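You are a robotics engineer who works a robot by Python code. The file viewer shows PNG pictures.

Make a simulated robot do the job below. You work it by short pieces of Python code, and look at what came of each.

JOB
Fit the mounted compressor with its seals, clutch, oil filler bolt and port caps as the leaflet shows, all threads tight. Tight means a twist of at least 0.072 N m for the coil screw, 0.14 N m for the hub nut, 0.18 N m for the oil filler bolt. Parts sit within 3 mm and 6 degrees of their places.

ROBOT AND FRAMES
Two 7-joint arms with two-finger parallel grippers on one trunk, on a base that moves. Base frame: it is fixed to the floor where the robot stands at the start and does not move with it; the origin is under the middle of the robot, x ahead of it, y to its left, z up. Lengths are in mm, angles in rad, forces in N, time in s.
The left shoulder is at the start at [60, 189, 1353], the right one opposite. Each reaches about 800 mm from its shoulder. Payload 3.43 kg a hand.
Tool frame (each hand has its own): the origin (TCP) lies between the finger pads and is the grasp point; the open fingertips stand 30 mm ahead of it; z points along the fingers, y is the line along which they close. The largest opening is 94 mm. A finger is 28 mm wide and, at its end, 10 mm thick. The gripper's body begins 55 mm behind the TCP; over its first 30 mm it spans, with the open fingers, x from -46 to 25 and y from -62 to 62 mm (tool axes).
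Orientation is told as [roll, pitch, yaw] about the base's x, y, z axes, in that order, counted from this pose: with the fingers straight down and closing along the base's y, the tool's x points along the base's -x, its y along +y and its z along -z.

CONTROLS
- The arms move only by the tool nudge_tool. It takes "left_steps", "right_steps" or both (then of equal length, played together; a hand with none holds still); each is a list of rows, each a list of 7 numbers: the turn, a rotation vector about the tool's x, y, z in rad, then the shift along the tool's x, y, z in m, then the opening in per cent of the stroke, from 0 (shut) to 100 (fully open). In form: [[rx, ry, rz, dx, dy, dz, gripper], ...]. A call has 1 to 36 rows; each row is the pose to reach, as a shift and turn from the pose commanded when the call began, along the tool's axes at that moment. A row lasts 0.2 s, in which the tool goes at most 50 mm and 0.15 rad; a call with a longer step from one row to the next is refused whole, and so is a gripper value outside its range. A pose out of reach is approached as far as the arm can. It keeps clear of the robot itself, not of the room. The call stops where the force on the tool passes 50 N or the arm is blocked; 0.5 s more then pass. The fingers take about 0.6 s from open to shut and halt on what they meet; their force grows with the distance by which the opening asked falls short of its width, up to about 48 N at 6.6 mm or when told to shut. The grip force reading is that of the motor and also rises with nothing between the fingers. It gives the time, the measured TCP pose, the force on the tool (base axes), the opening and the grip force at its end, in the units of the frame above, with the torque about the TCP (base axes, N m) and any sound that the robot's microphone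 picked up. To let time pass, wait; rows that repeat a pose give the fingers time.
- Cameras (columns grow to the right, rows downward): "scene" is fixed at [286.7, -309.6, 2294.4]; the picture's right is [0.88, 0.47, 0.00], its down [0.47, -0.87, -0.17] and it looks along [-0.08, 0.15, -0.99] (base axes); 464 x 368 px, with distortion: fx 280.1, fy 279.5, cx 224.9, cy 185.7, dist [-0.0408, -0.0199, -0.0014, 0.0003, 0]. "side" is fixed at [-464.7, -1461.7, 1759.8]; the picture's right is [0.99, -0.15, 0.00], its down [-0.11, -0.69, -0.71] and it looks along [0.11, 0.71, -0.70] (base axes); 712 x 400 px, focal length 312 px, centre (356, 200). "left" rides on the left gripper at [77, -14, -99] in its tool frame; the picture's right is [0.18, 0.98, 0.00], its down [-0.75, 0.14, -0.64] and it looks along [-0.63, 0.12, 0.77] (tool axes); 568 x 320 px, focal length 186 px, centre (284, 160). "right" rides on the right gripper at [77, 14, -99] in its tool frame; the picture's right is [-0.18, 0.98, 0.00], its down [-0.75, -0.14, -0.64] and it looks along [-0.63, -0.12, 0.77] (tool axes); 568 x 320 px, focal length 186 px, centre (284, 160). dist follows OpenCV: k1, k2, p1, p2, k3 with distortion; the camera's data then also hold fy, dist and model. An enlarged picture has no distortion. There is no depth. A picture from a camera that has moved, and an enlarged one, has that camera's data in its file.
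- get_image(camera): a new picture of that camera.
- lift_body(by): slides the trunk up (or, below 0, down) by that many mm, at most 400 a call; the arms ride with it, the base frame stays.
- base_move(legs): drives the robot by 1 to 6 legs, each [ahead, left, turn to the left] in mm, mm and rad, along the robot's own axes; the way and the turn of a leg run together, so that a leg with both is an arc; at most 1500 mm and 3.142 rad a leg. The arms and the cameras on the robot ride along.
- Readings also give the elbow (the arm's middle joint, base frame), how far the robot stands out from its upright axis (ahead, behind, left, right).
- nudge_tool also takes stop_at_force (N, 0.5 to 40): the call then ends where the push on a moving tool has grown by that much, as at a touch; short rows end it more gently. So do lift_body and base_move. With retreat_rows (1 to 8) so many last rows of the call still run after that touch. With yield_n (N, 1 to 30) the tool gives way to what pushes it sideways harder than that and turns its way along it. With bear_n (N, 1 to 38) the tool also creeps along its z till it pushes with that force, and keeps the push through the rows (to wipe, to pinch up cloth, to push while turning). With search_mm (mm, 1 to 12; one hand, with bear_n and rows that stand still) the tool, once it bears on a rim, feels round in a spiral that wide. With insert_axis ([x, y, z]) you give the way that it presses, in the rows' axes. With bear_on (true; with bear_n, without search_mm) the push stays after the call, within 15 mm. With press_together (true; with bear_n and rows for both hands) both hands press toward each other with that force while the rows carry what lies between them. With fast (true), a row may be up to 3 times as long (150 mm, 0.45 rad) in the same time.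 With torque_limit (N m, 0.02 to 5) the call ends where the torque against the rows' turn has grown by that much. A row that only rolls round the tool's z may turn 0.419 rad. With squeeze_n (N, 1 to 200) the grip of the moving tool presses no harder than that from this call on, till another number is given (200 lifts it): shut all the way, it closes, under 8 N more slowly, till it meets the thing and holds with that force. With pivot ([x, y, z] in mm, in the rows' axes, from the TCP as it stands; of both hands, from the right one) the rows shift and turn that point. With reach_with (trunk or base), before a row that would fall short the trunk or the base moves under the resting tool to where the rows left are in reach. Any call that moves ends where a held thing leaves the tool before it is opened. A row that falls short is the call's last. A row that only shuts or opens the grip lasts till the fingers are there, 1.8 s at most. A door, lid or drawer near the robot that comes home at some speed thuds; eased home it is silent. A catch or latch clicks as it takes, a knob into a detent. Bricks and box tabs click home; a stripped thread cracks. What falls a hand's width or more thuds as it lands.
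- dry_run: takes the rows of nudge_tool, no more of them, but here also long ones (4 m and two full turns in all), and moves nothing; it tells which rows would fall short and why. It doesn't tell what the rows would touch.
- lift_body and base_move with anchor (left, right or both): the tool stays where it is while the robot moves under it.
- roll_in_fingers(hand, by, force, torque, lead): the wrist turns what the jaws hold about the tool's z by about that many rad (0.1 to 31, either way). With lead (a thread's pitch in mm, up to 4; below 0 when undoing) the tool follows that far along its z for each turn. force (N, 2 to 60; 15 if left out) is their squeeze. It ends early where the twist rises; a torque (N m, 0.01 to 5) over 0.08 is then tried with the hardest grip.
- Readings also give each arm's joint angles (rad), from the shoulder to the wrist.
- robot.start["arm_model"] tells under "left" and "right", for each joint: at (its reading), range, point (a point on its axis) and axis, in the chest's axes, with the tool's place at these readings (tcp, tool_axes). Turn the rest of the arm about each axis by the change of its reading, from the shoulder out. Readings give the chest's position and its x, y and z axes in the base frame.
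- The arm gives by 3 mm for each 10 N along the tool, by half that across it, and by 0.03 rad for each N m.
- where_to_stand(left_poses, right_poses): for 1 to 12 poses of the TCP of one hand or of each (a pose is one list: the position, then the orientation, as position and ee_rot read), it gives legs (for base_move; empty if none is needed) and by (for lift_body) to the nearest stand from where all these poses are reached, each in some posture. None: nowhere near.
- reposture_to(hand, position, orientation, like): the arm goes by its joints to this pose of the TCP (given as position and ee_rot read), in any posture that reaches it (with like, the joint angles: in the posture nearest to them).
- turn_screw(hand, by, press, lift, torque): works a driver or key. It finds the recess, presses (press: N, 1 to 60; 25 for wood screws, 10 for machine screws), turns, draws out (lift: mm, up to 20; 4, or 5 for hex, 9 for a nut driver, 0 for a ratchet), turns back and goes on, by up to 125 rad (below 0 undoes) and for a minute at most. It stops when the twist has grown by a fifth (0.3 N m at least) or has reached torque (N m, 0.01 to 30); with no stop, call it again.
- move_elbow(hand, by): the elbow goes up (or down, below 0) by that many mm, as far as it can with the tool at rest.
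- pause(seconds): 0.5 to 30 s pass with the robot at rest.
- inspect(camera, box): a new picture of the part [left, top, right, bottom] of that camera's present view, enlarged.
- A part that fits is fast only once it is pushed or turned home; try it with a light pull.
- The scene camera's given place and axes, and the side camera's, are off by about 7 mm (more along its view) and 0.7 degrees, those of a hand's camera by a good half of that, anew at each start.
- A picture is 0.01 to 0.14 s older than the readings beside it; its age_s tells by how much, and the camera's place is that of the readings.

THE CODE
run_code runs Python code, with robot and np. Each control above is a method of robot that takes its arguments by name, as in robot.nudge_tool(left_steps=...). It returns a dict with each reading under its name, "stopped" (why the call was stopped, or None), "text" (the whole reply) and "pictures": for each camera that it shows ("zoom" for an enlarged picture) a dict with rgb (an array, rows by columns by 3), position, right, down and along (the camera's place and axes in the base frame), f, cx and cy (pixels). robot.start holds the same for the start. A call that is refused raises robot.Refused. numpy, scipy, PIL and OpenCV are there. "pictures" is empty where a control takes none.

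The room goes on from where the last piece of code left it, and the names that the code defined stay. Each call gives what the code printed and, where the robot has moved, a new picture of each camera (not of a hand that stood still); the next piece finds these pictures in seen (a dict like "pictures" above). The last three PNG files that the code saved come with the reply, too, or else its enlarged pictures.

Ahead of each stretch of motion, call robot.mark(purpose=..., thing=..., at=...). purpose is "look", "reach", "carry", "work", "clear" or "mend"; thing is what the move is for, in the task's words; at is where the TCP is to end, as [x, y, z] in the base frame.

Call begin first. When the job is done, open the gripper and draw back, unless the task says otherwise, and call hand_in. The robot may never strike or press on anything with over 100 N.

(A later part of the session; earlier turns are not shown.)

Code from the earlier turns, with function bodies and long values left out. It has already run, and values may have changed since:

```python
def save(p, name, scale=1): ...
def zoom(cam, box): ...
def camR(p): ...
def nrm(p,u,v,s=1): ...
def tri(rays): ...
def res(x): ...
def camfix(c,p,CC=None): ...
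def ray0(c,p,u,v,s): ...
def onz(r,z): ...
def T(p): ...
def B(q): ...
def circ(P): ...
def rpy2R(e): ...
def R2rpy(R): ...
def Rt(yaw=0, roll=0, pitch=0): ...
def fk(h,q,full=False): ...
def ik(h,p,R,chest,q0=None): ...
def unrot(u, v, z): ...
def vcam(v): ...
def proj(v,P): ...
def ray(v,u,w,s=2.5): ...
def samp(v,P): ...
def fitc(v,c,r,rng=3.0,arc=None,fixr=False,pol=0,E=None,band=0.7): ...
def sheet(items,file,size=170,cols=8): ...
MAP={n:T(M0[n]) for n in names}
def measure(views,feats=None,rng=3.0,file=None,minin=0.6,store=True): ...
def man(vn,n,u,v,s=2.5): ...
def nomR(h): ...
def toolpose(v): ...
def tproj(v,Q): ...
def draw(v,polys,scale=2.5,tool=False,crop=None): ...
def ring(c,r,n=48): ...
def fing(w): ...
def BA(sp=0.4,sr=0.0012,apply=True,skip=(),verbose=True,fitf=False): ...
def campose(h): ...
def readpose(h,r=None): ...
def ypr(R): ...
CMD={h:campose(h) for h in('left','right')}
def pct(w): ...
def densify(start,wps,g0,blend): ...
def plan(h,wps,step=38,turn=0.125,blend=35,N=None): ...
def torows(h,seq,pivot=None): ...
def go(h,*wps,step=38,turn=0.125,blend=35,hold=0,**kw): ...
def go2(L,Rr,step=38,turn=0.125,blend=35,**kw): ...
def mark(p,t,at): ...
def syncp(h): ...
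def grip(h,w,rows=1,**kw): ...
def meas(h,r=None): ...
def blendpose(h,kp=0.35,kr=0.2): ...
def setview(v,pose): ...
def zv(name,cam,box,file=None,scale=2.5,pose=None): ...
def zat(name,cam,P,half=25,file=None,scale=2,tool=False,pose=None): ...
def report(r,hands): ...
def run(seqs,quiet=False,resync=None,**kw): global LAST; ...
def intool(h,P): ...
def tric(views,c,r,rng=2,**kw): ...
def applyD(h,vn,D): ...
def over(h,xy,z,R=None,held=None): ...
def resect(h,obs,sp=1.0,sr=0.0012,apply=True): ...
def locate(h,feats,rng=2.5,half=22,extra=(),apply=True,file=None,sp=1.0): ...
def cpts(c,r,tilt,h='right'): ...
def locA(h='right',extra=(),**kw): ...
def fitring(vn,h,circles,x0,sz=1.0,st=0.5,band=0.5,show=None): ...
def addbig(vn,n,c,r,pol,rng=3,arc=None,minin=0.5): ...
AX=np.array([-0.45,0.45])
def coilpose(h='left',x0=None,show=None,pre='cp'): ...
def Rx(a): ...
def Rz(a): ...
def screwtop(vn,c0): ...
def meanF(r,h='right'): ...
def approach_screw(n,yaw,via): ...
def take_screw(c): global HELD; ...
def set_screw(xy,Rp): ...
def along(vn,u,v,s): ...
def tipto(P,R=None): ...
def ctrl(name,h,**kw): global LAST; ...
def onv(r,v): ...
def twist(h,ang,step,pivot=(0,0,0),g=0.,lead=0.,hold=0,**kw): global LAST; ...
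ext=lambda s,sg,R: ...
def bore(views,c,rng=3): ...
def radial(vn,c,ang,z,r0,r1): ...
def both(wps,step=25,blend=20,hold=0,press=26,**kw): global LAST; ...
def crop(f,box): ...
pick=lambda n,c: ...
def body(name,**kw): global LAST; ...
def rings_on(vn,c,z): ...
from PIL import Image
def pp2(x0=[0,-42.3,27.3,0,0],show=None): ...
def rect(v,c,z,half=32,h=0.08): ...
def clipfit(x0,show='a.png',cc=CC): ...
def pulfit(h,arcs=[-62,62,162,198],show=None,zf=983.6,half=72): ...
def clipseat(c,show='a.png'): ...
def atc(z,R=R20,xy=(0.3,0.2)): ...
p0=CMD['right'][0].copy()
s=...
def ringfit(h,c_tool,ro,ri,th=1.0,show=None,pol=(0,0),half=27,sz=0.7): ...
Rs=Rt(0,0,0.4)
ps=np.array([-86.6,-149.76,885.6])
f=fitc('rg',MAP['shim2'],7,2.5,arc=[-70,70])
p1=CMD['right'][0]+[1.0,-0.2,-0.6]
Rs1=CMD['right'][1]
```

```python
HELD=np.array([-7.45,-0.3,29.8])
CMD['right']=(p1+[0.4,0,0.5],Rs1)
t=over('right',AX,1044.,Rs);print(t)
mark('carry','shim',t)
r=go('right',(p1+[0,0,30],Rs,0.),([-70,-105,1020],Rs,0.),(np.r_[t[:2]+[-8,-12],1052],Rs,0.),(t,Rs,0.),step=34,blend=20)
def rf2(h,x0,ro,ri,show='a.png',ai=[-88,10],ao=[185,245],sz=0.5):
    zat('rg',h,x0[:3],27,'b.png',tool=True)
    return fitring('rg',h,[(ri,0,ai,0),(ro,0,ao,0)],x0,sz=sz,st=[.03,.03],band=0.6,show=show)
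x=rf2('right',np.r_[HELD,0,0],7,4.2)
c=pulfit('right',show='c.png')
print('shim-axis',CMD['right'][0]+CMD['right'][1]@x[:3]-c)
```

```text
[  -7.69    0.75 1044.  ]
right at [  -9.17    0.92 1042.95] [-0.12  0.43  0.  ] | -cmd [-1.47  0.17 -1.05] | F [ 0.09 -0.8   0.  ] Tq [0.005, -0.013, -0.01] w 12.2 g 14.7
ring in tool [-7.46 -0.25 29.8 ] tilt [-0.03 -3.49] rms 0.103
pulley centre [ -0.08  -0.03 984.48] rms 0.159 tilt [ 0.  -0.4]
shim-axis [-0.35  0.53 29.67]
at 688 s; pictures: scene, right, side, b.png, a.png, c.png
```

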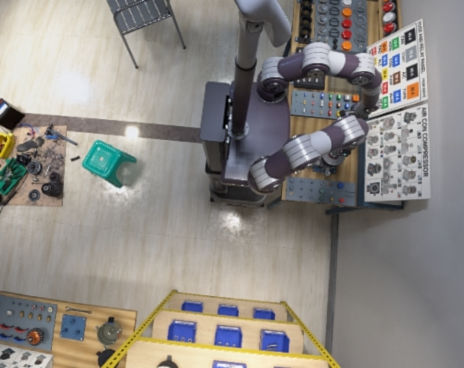

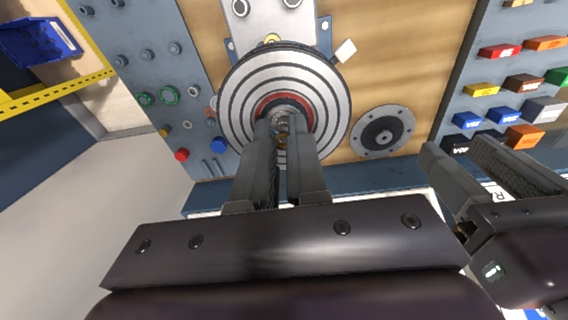

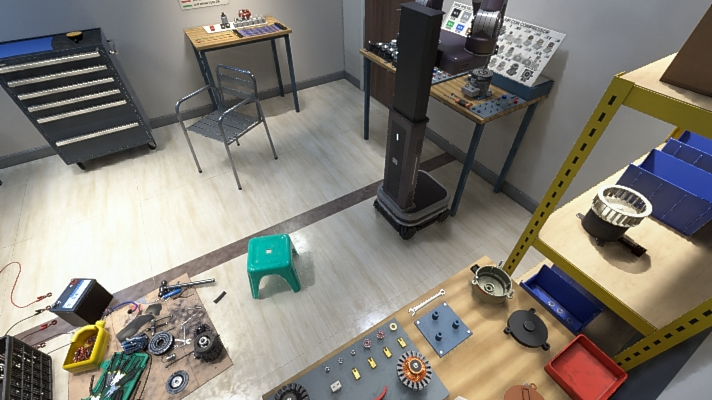

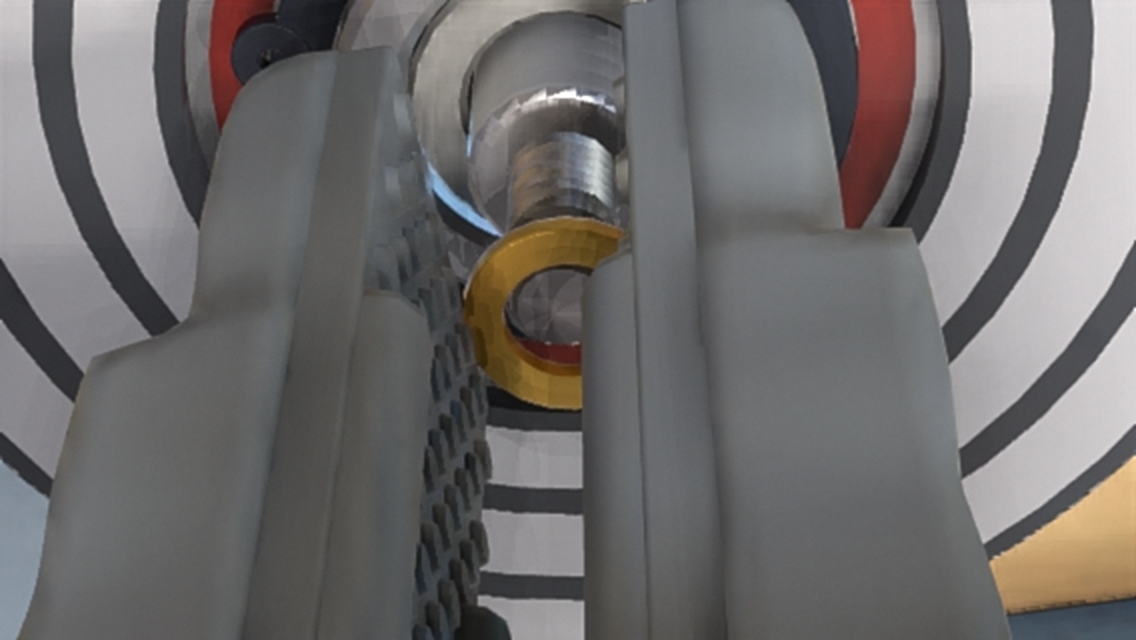

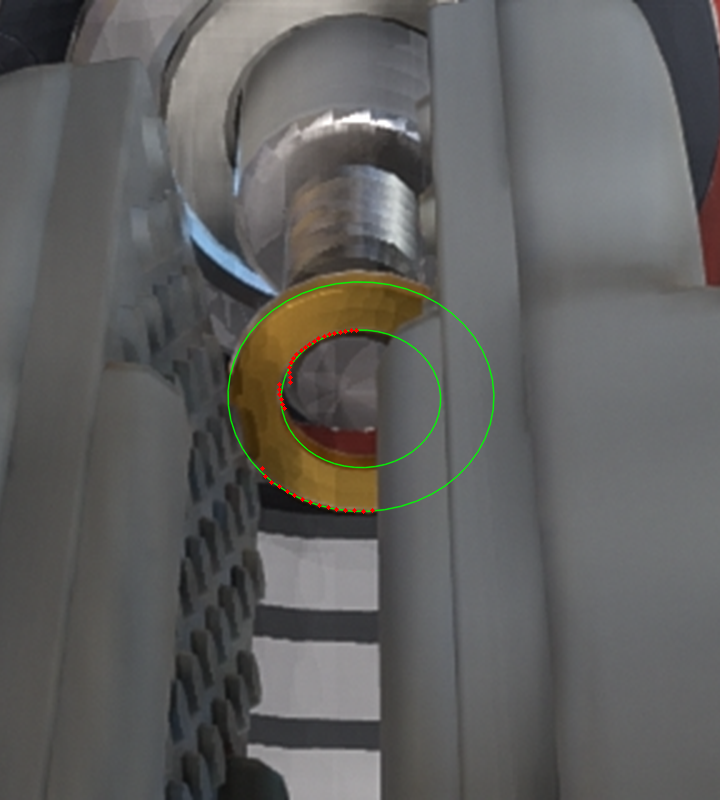

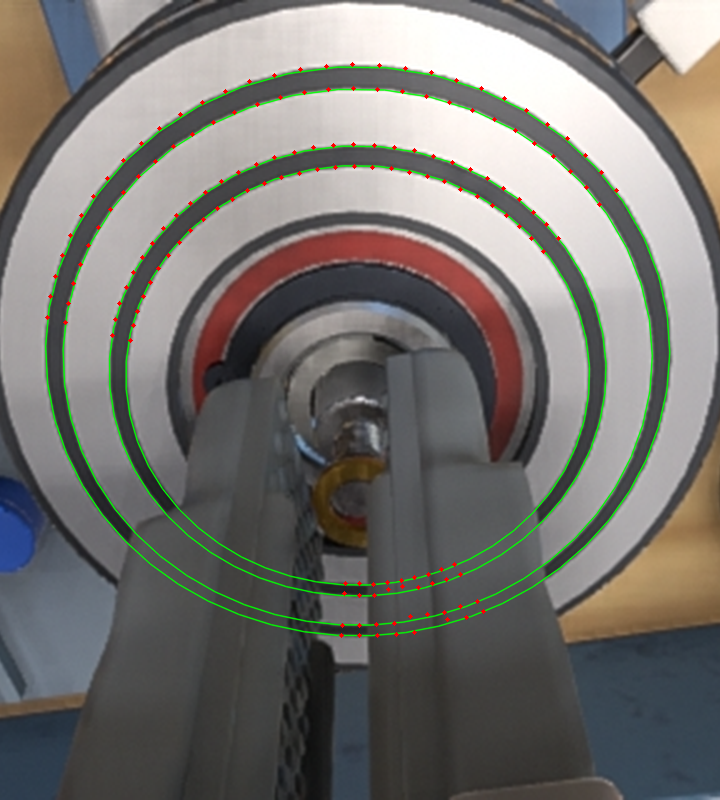

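```python
f=fitc('rg',c+[0,0,27.67],3.05,1.2,arc=[-130,0],fixr=True,band=0.4);print('stud',f and (f['c'],f['r'],f['inl']))
sh=CMD['right'][0]+CMD['right'][1]@x[:3];print(sh)
ax=(c[:2]+f['c'][:2])/2 if f and np.linalg.norm(f['c'][:2]-c[:2])<0.6 else c[:2]
t2=t+np.r_[ax-sh[:2],0];print(t2-t)
mark('carry','shim',t2-[0,0,18])
r=run({'right':[(t2-[0,0,d],Rs,0.) for d in [0,0,0.6,1.2,1.8,2.4,3,4,6,9,12,15,17]]},stop_at_force=2.0,resync=False)
zat('rg','right',x[:3],27,'b.png',tool=True)
```

```text
stud (array([  -0.32,   -0.41, 1012.15]), np.float64(3.0500239557076334), np.float64(0.7906976744186046))
[  -0.44    0.5  1014.15]
[ 0.24 -0.72  0.  ]
right at [  -7.43   -1.09 1038.08] [-0.14  0.46 -0.02] | -cmd [ 0.02 -1.11 11.08] | F [ 0.54 -0.01 -0.5 ] Tq [0.047, -0.042, 0.01] w 12.2 g 14.8
NOTE stopped in row 11 (right hand): the force on the tool changed by as much as was asked; the commanded pose now lies on the row's line, as far along as the tool got ["stopped in row 11 (right hand): the force on the tool changed by as much as was asked; the commanded pose now lies on the row's line, as far along as the tool got"]
at 691 s; pictures: scene, right, side, b.png
```

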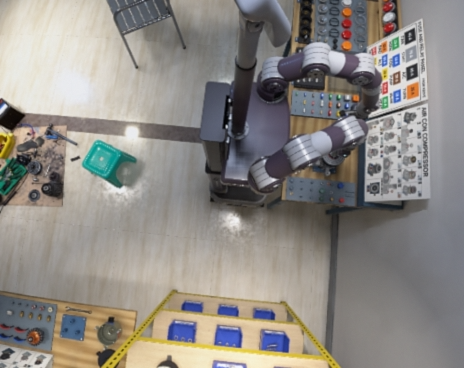

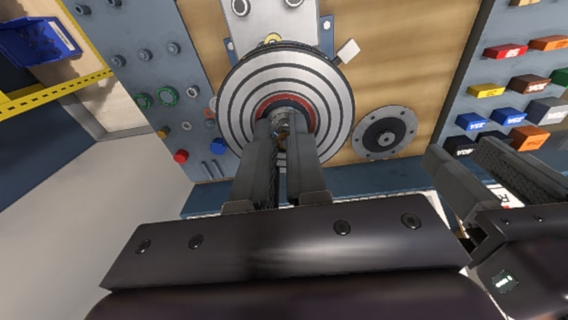

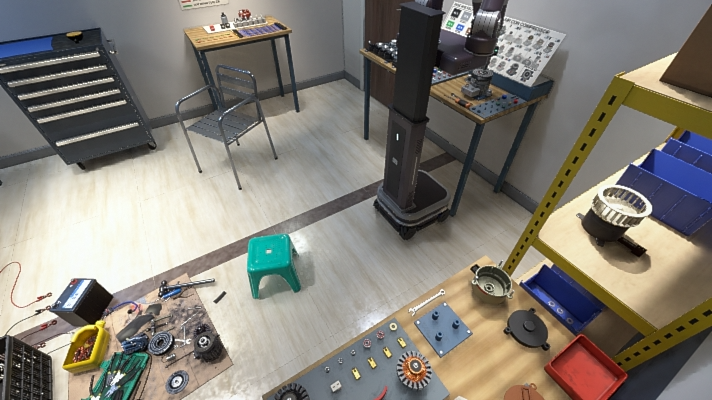

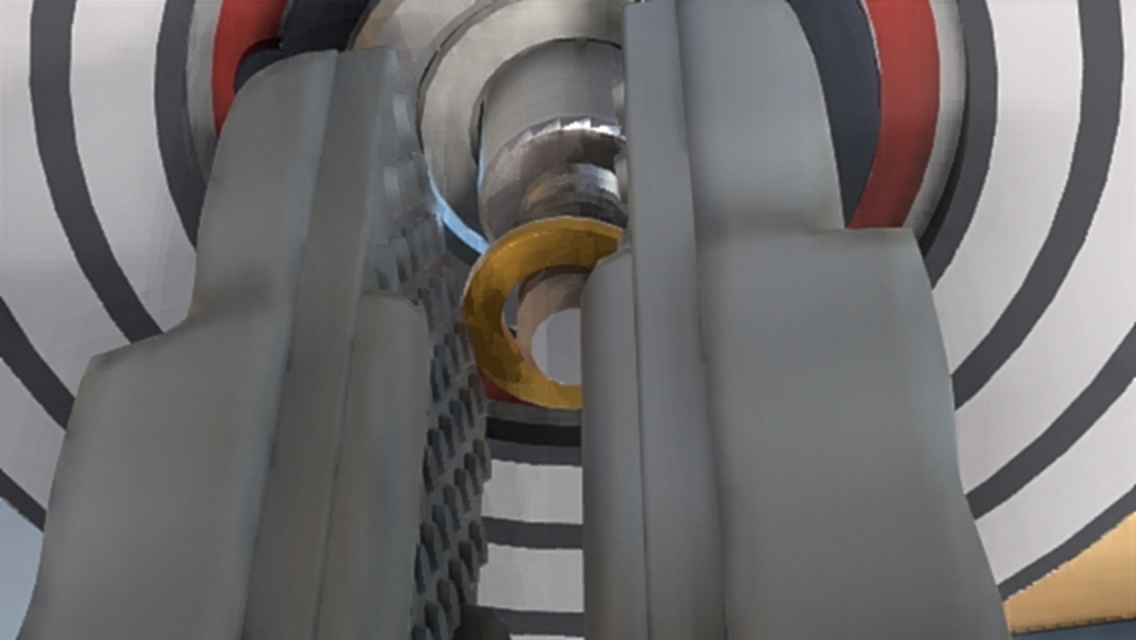

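```python
c=pulfit('right');sh=CMD['right'][0]+CMD['right'][1]@x[:3];d=sh-c;print(d)
t3=CMD['right'][0]+[-d[0]*0.7,-d[1]*0.7+0.1,0];dz=d[2]-(9.9+1.0)
print(dz)
r=run({'right':[(t3-[0,0,k],Rs,0.) for k in [0,1,3,5.5,8,10,dz-2,dz-1,dz-0.4]]},stop_at_force=3.0)
c=pulfit('right');sh=CMD['right'][0]+CMD['right'][1]@x[:3];d=sh-c;print(d)
zat('rg','right',x[:3],27,'b.png',tool=True)
```

```text
pulley centre [ -0.98   1.27 984.97] rms 0.373 tilt [ 0.  -0.4]
[ 0.78 -1.49 12.19]
1.2856789983471568
right at [  -8.54    0.39 1033.7 ] [-0.15  0.44  0.04] | -cmd [-0.53 -0.78  7.58] | F [-0.32  0.79  0.3 ] Tq [0.028, -0.012, 0.0] w 12.2 g 14.8
NOTE stopped in row 5 (right hand): the force on the tool changed by as much as was asked; the commanded pose now lies on the row's line, as far along as the tool got ["stopped in row 5 (right hand): the force on the tool changed by as much as was asked; the commanded pose now lies on the row's line, as far along as the tool got"]
pulley centre [ -0.89  -0.1  984.5 ] rms 0.176 tilt [-0.15 -0.44]
[-0.41  0.17 19.34]
at 692 s; pictures: scene, right, side, b.png
```

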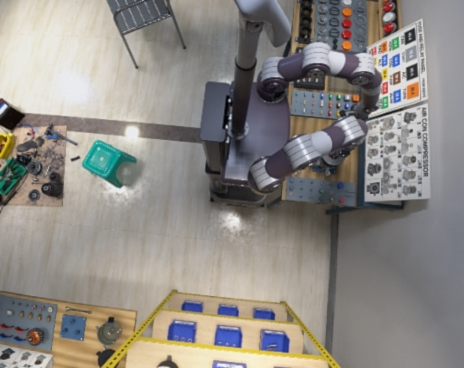

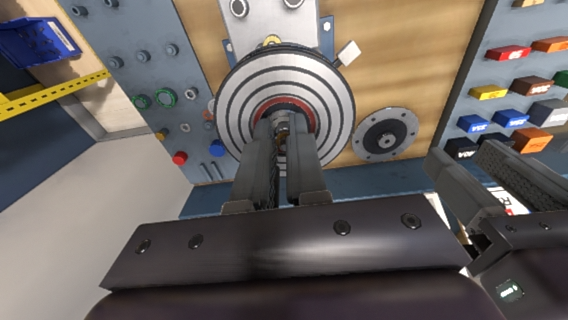

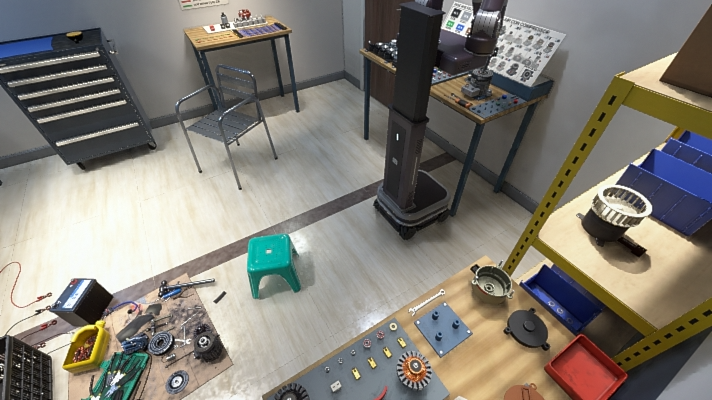

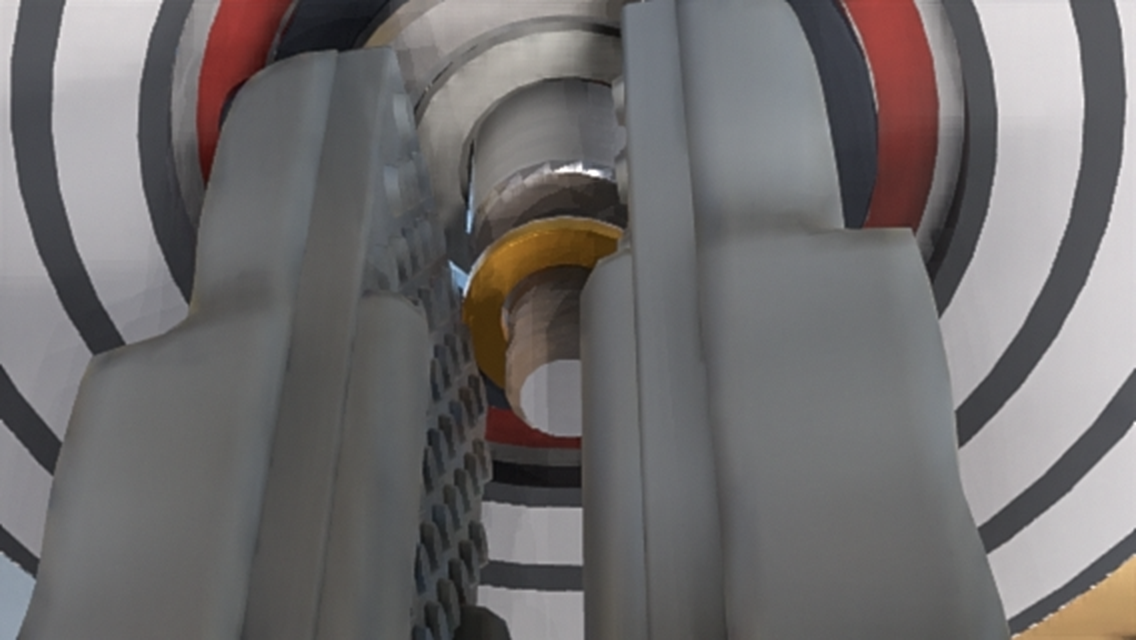

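```python
mark('clear','shim',CMD['right'][0])
r=grip('right',20,rows=3)
c=pulfit('right')
zat('rg','right',c+[0,0,14],27,'b.png')
for dz in [9.9,10.9,11.9,13]:
    f=fitc('rg',c+[0,0,dz],7,1.2,arc=[200,330],fixr=True,band=0.4);print(dz,f and (f['c']-c,f['r'],f['inl']))
```

```text
right at [  -8.53    0.23 1032.61] [-0.21  0.53 -0.01] | -cmd [ 0.01 -0.16 -1.09] | F [-0.17 -0.91 -0.1 ] Tq [0.016, 0.037, -0.02] w 20.3 g 0.1
pulley centre [ -1.04  -0.68 984.4 ] rms 0.164 tilt [-0.14 -0.44]
9.9 (array([1.06, 0.02, 9.9 ]), np.float64(7.000049768768398), np.float64(0.6744186046511628))
10.9 (array([ 0.45,  0.19, 10.9 ]), np.float64(7.000038087457973), np.float64(0.6976744186046512))
11.9 (array([-0.15,  0.37, 11.9 ]), np.float64(6.999996211523592), np.float64(0.6744186046511628))
13 (array([-0.8 ,  0.57, 13.  ]), np.float64(6.999981971700555), np.float64(0.6976744186046512))
at 693 s; pictures: scene, right, side, b.png
```

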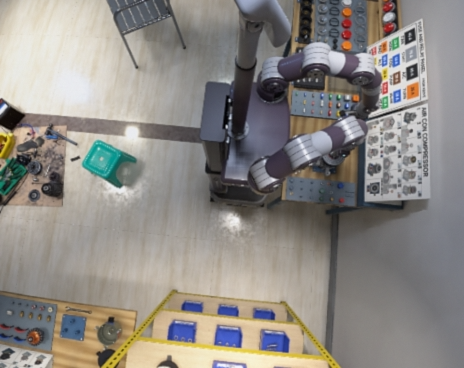

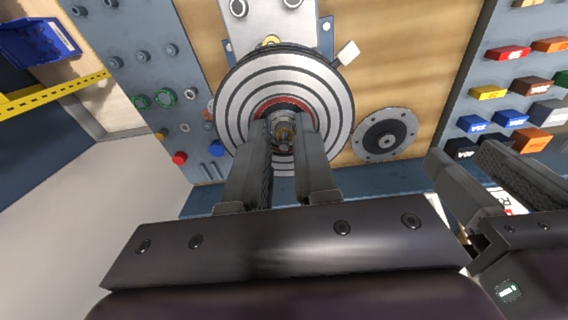

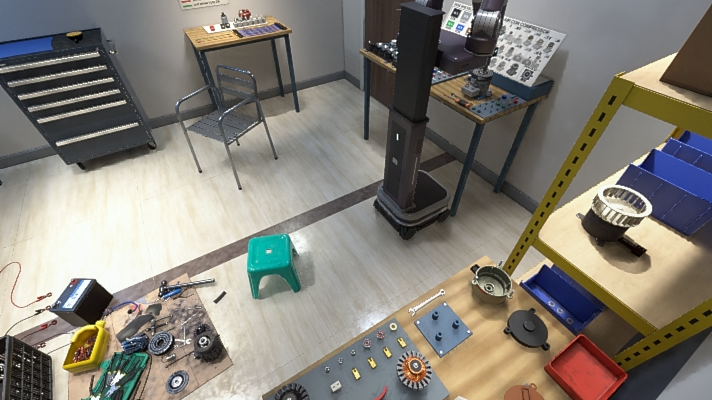

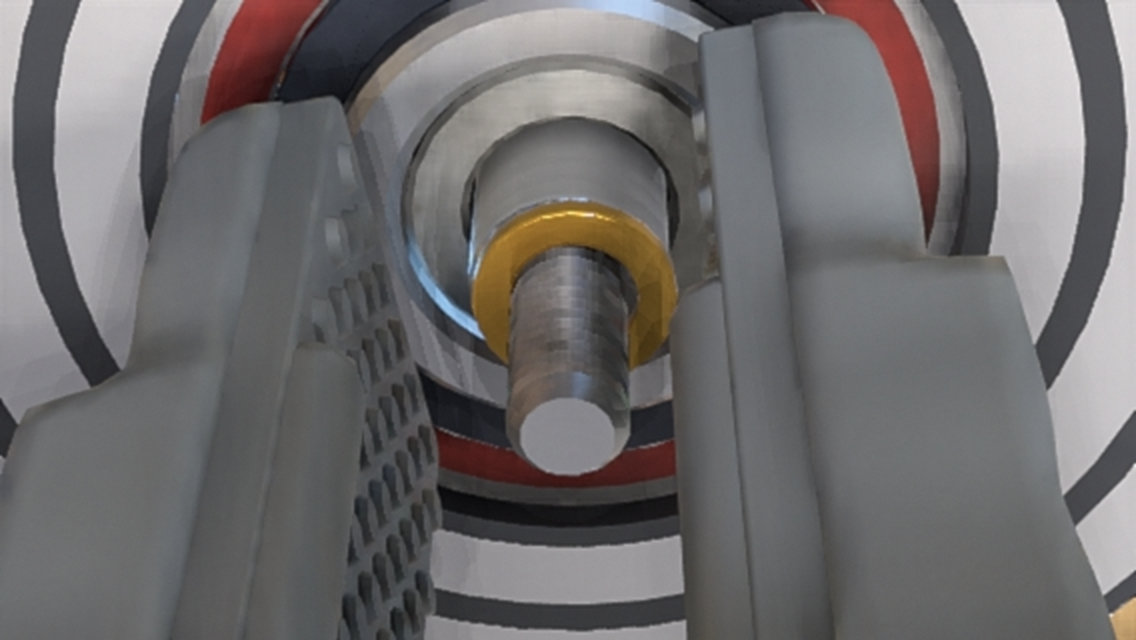

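```python
Rs=Rt(-45,0,0.)
ps=np.r_[MAP['shim1'][:2]-(Rs@np.array([4.,0,30]))[:2],885.6];print(ps)
p0=CMD['right'][0].copy()
mark('reach','shim',ps)
r=go('right',(p0+[0,0,20],Rt(0),pct(20)),([-70,-85,1045],Rt(-15),pct(20)),(ps+[0,6,70],Rt(-42),pct(20)),(ps+[0,0,16],Rs,pct(20)),blend=25)
zat('rg','right',MAP['shim1'],36,'b.png')
f=fitc('rg',MAP['shim1'],7,3,arc=[-130,40]);print(f['c'],f['r'],f['inl'])
```

```text
[-163.27 -201.23  885.6 ]
right at [-163.66 -202.34  899.85] [ -0.05   0.1  -44.96] | -cmd [-0.39 -1.11 -1.75] | F [-0.09 -0.72  0.  ] Tq [-0.009, 0.004, 0.02] w 20.3 g 0.1
[-166.04 -200.31  856.35] 7.011342289060562 1.0
at 696 s; pictures: scene, right, side, b.png
```

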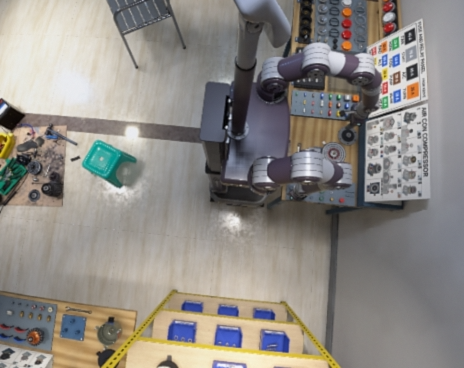

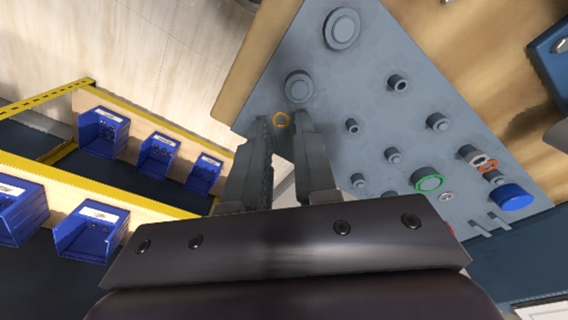

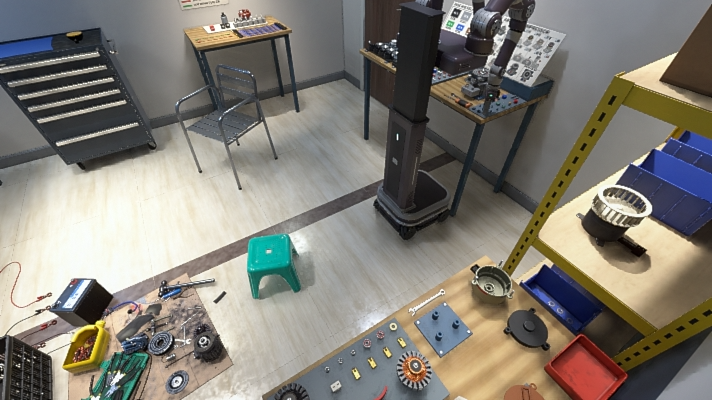

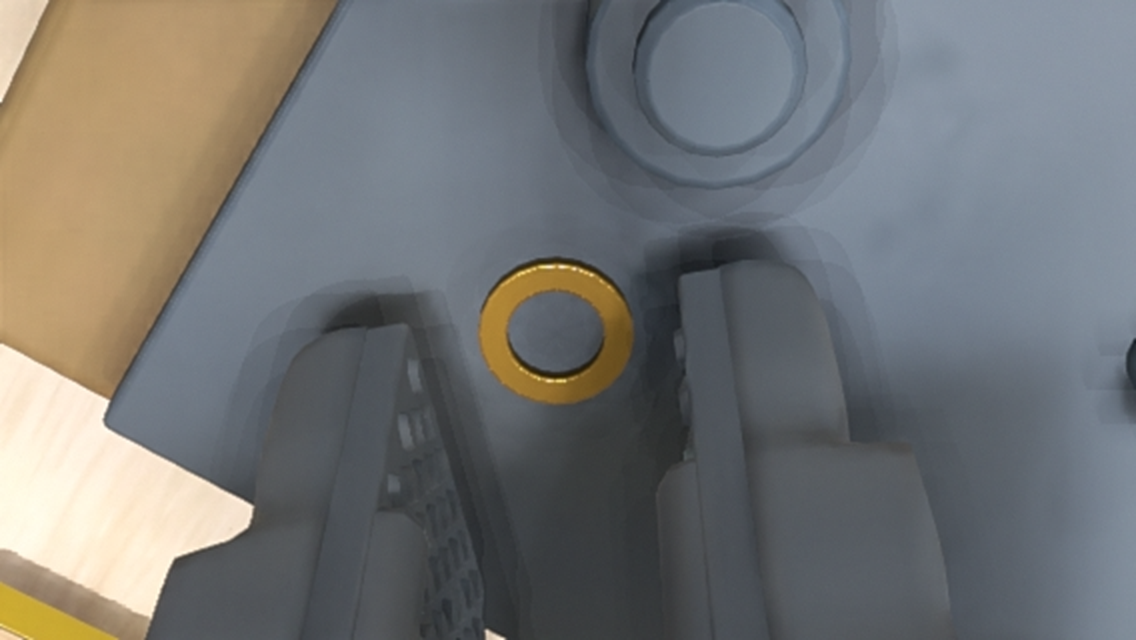

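```python
ps=np.r_[np.array([-166.4,-199.9])-(Rs@np.array([4.,0,30]))[:2],886.5]
r=run({'right':[(ps+[0,0,d],Rs,pct(20)) for d in [11,7,4,2.5,1.6,0.8,0,-0.7,-1.4,-2.1,-2.8]]},stop_at_force=3)
zat('rg','right',MAP['shim1'],27,'b.png')
f=fitc('rg',MAP['shim1'],7,3,arc=[-130,0]);q=intool('right',f['c']);print(f['c'],f['r'],q)
if r['stopped'] and abs(CMD['right'][0][2]-886)<2:
    p1=CMD['right'][0]+Rs@np.array([0,q[1]+0.2,0.6]);Rs1=CMD['right'][1]
    r=run({'right':[(p1,Rs1,pct(20))]+[(p1,Rs1,0.)]*4},squeeze_n=12)
    x=rf2('right',np.r_[q[0],-0.3,29.8,0,0],7,4.2)
```

```text
right at [-163.88 -203.21  886.21] [ -0.01   0.12 -45.01] | -cmd [-0.31 -0.48  2.51] | F [-0.08 -0.18  0.4 ] Tq [-0.009, 0.004, 0.02] w 20.3 g 0.1
NOTE stopped in row 9 (right hand): the force on the tool changed by as much as was asked; the commanded pose now lies on the row's line, as far along as the tool got ["stopped in row 9 (right hand): the force on the tool changed by as much as was asked; the commanded pose now lies on the row's line, as far along as the tool got"]
[-166.64 -199.7   856.35] 6.91182064435725 [ 4.37  0.53 29.87]
right at [-162.66 -202.31  885.42] [ -0.03   0.02 -45.  ] | -cmd [ 0.7   0.38 -0.18] | F [0.37 0.61 1.4 ] Tq [-0.026, -0.011, 0.02] w 12.4 g 15.4
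ring in tool [ 3.64 -0.56 29.79] tilt [ 0.02 -3.41] rms 0.085
at 700 s; pictures: scene, right, side, b.png, a.png
```

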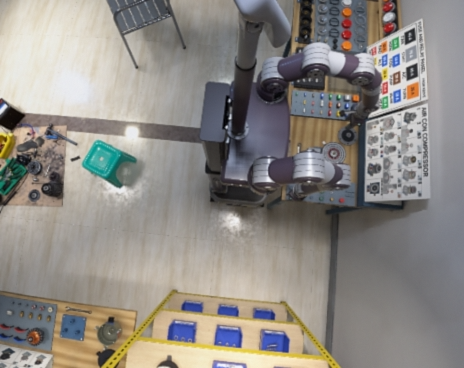

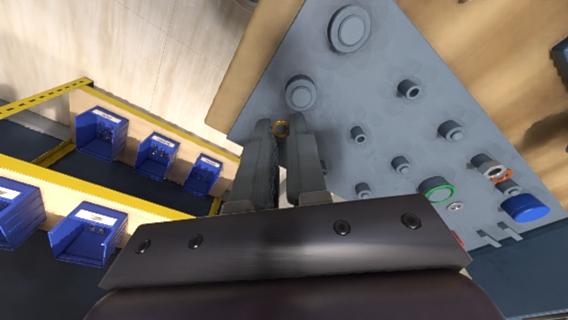

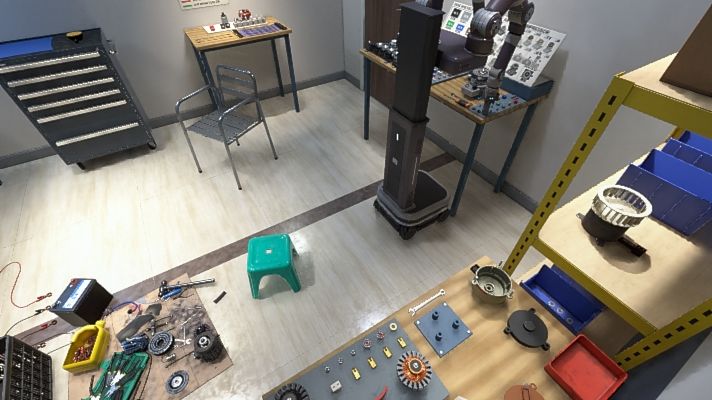

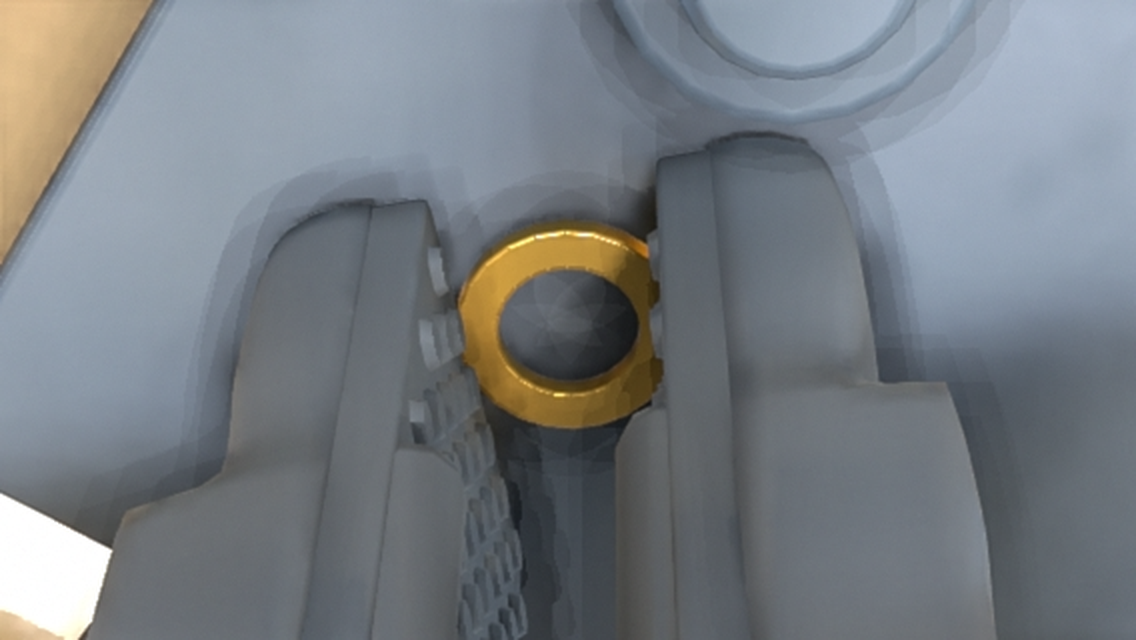

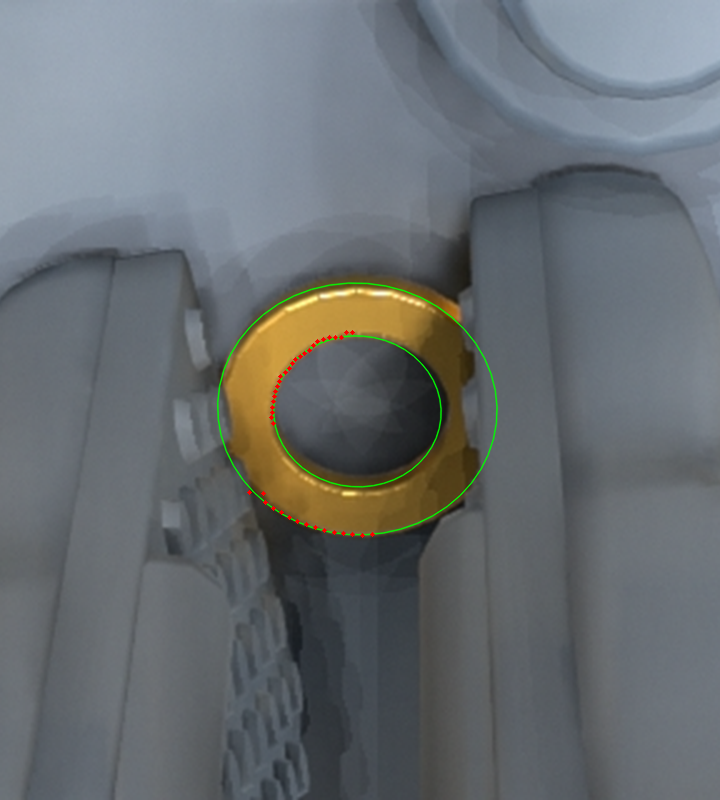

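```python
x=rf2('right',np.r_[3.64,-0.25,29.8,0,0],7,4.45,ai=[-85,85],ao=[140,240],show=None)
HELD=x[:3].copy()
t=over('right',AX,1045.,Rs);print(t)
mark('carry','shim',t)
r=go('right',(p1+[0,0,30],Rs,0.),([-85,-115,1020],Rs,0.),(np.r_[t[:2]+[-8,-11],1053],Rs,0.),(t,Rs,0.),step=34,blend=20)
c=pulfit('right')
x=rf2('right',x,7,4.45,ai=[-85,85],ao=[140,240])
print('shim-axis',CMD['right'][0]+CMD['right'][1]@x[:3]-c)
f=fitc('rg',c+[0,0,27.67],3.05,1.2,arc=[-130,40],fixr=True,band=0.4);print('stud',f and (f['c']-c,f['r'],f['inl']))
```

```text
ring in tool [ 3.42 -0.41 29.8 ] tilt [-0.14 -1.65] rms 0.096
[   2.25   -1.68 1045.  ]
right at [   2.82   -0.69 1045.67] [  0.12   0.   -44.99] | -cmd [0.56 0.99 0.67] | F [ 0.68  0.58 -0.3 ] Tq [-0.015, 0.017, -0.01] w 12.4 g 16.1
pulley centre [ -1.2   -1.48 983.05] rms 0.16 tilt [0.   0.01]
ring in tool [ 3.53 -0.34 29.77] tilt [-0.04 -2.89] rms 0.103
shim-axis [ 0.72  2.05 32.18]
stud (array([ 0.11, -0.06, 27.67]), np.float64(3.050151641664031), np.float64(0.75))
at 702 s; pictures: scene, right, side, b.png, a.png
```

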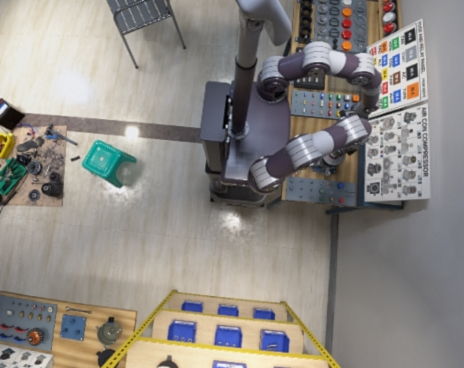

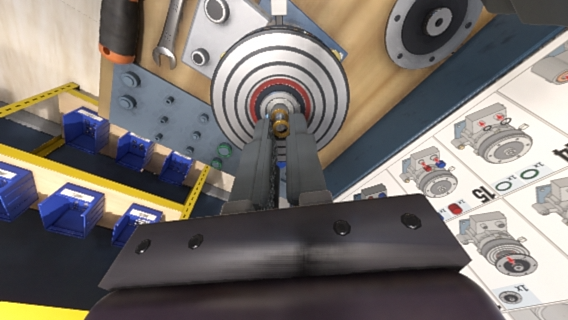

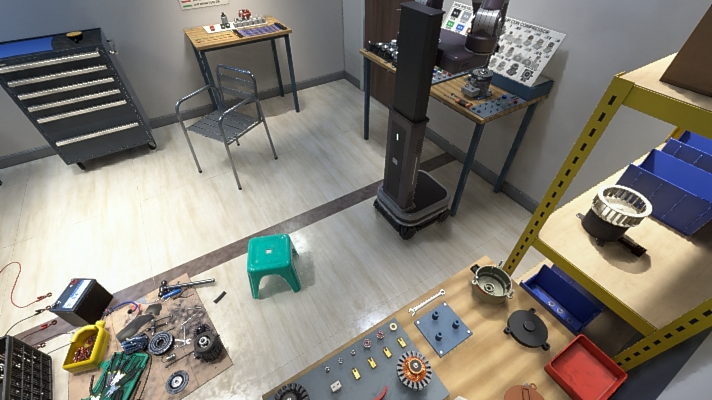

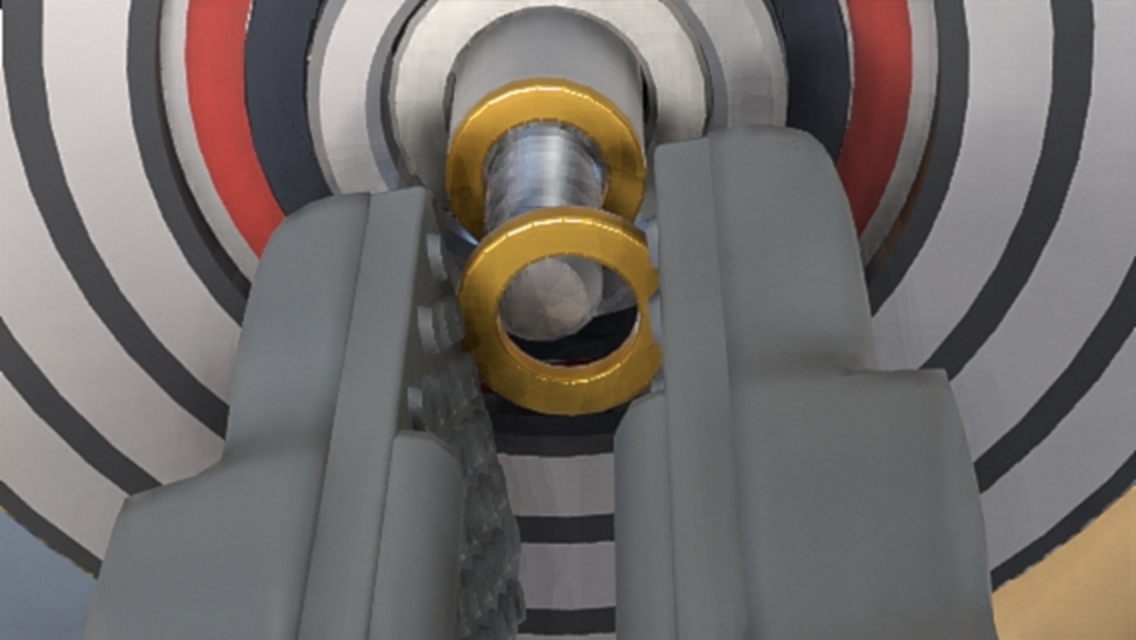

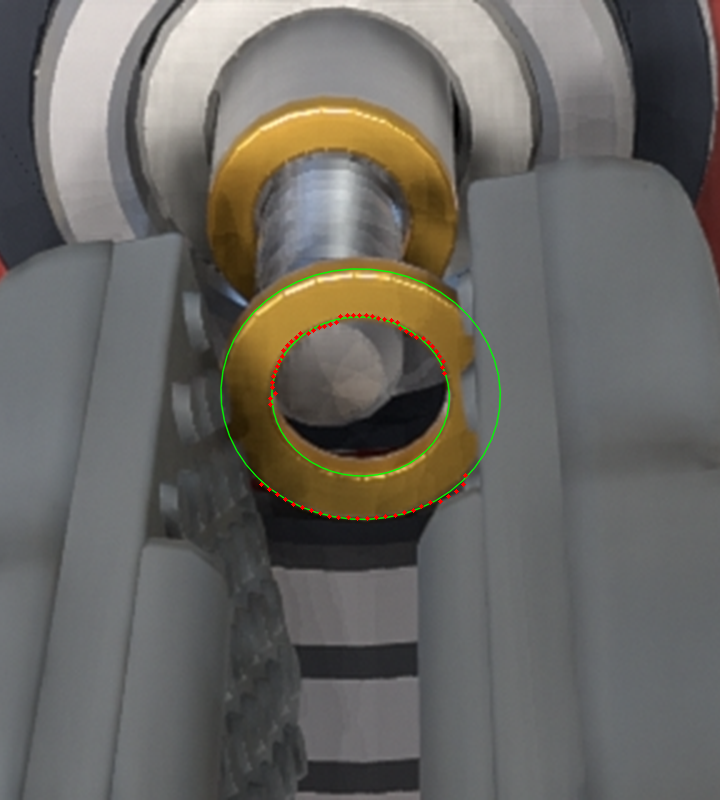

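```python
t2=t+[-0.66,-2.08,0]
mark('carry','shim',t2-[0,0,15])
r=run({'right':[(t2-[0,0,d],Rs,0.) for d in [0.3,1.2,2.2,3,3.8,4.6,5.5,7,9,11.5,14,16]]},stop_at_force=3.0)
c=pulfit('right');d=CMD['right'][0]+CMD['right'][1]@x[:3]-c;print('shim-axis',d)
zat('rg','right',x[:3],27,'a.png',tool=True)
if d[2]<25 and np.hypot(*d[:2])<1.2:
    mark('clear','shim',CMD['right'][0])
    r=grip('right',20,rows=3)
    c=pulfit('right')
    zat('rg','right',c+[0,0,14],27,'b.png')
    for dz in [12,13,14]:
        f=fitc('rg',c+[0,0,dz],7,1.2,arc=[160,250],fixr=True,band=0.4);print(dz,f and (f['c']-c,f['r'],f['inl']))
```

```text
right at [   2.01   -2.63 1029.69] [  0.27  -0.02 -45.01] | -cmd [0.42 1.13 0.69] | F [0.37 0.61 0.  ] Tq [-0.004, -0.009, -0.01] w 12.4 g 15.6
pulley centre [ -1.51  -1.12 983.29] rms 0.168 tilt [0.   0.01]
shim-axis [ 0.37 -0.39 15.94]
right at [   1.3    -2.1  1029.83] [  0.26   0.02 -45.01] | -cmd [-0.29  1.66  0.83] | F [ 0.1  0.5 -0.6] Tq [0.028, -0.012, 0.0] w 20.6 g 0.0
pulley centre [ -0.69  -1.66 983.22] rms 0.164 tilt [0.01 0.01]
12 (array([ 0.04, -0.33, 12.  ]), np.float64(7.000043603811337), np.float64(1.0))
13 (array([-0.22,  0.17, 13.  ]), np.float64(7.0000047304946955), np.float64(1.0))
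14 (array([-0.48,  0.68, 14.  ]), np.float64(7.000008478329916), np.float64(1.0))
at 706 s; pictures: scene, right, side, a.png, b.png
```

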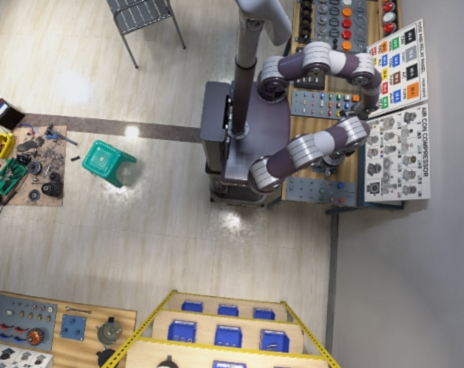

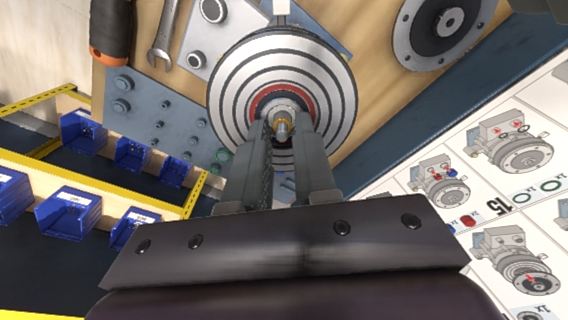

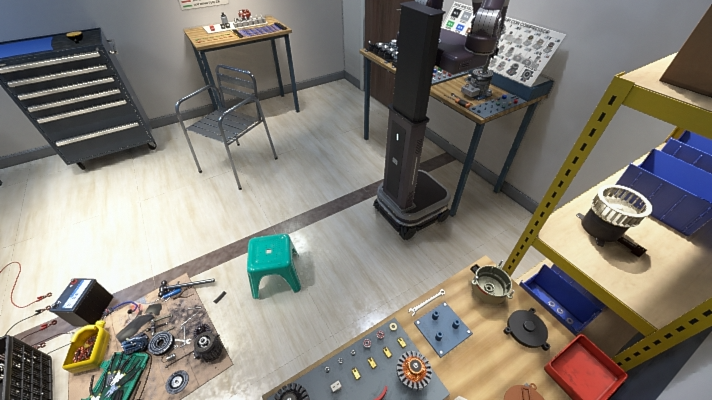

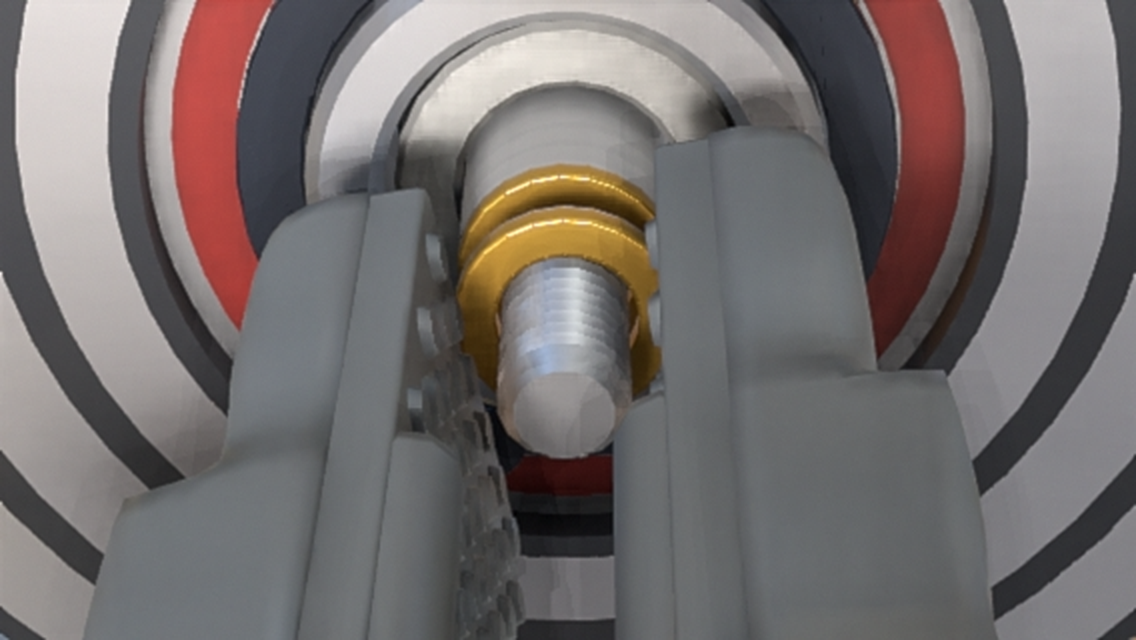

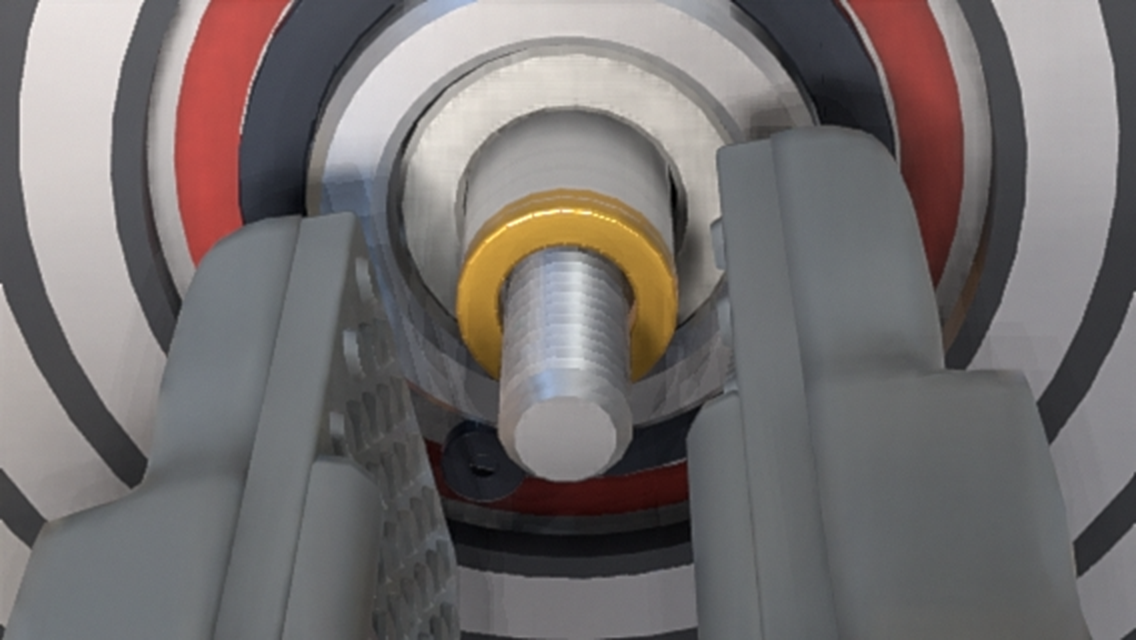

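```python
zat('hubR','right',MAP['hub']-[0,0,8],55,'a.png')
zat('hubL','left',MAP['hub']-[0,0,8],45,'b.png')
```

```text
at 706 s; pictures: a.png, b.png
```

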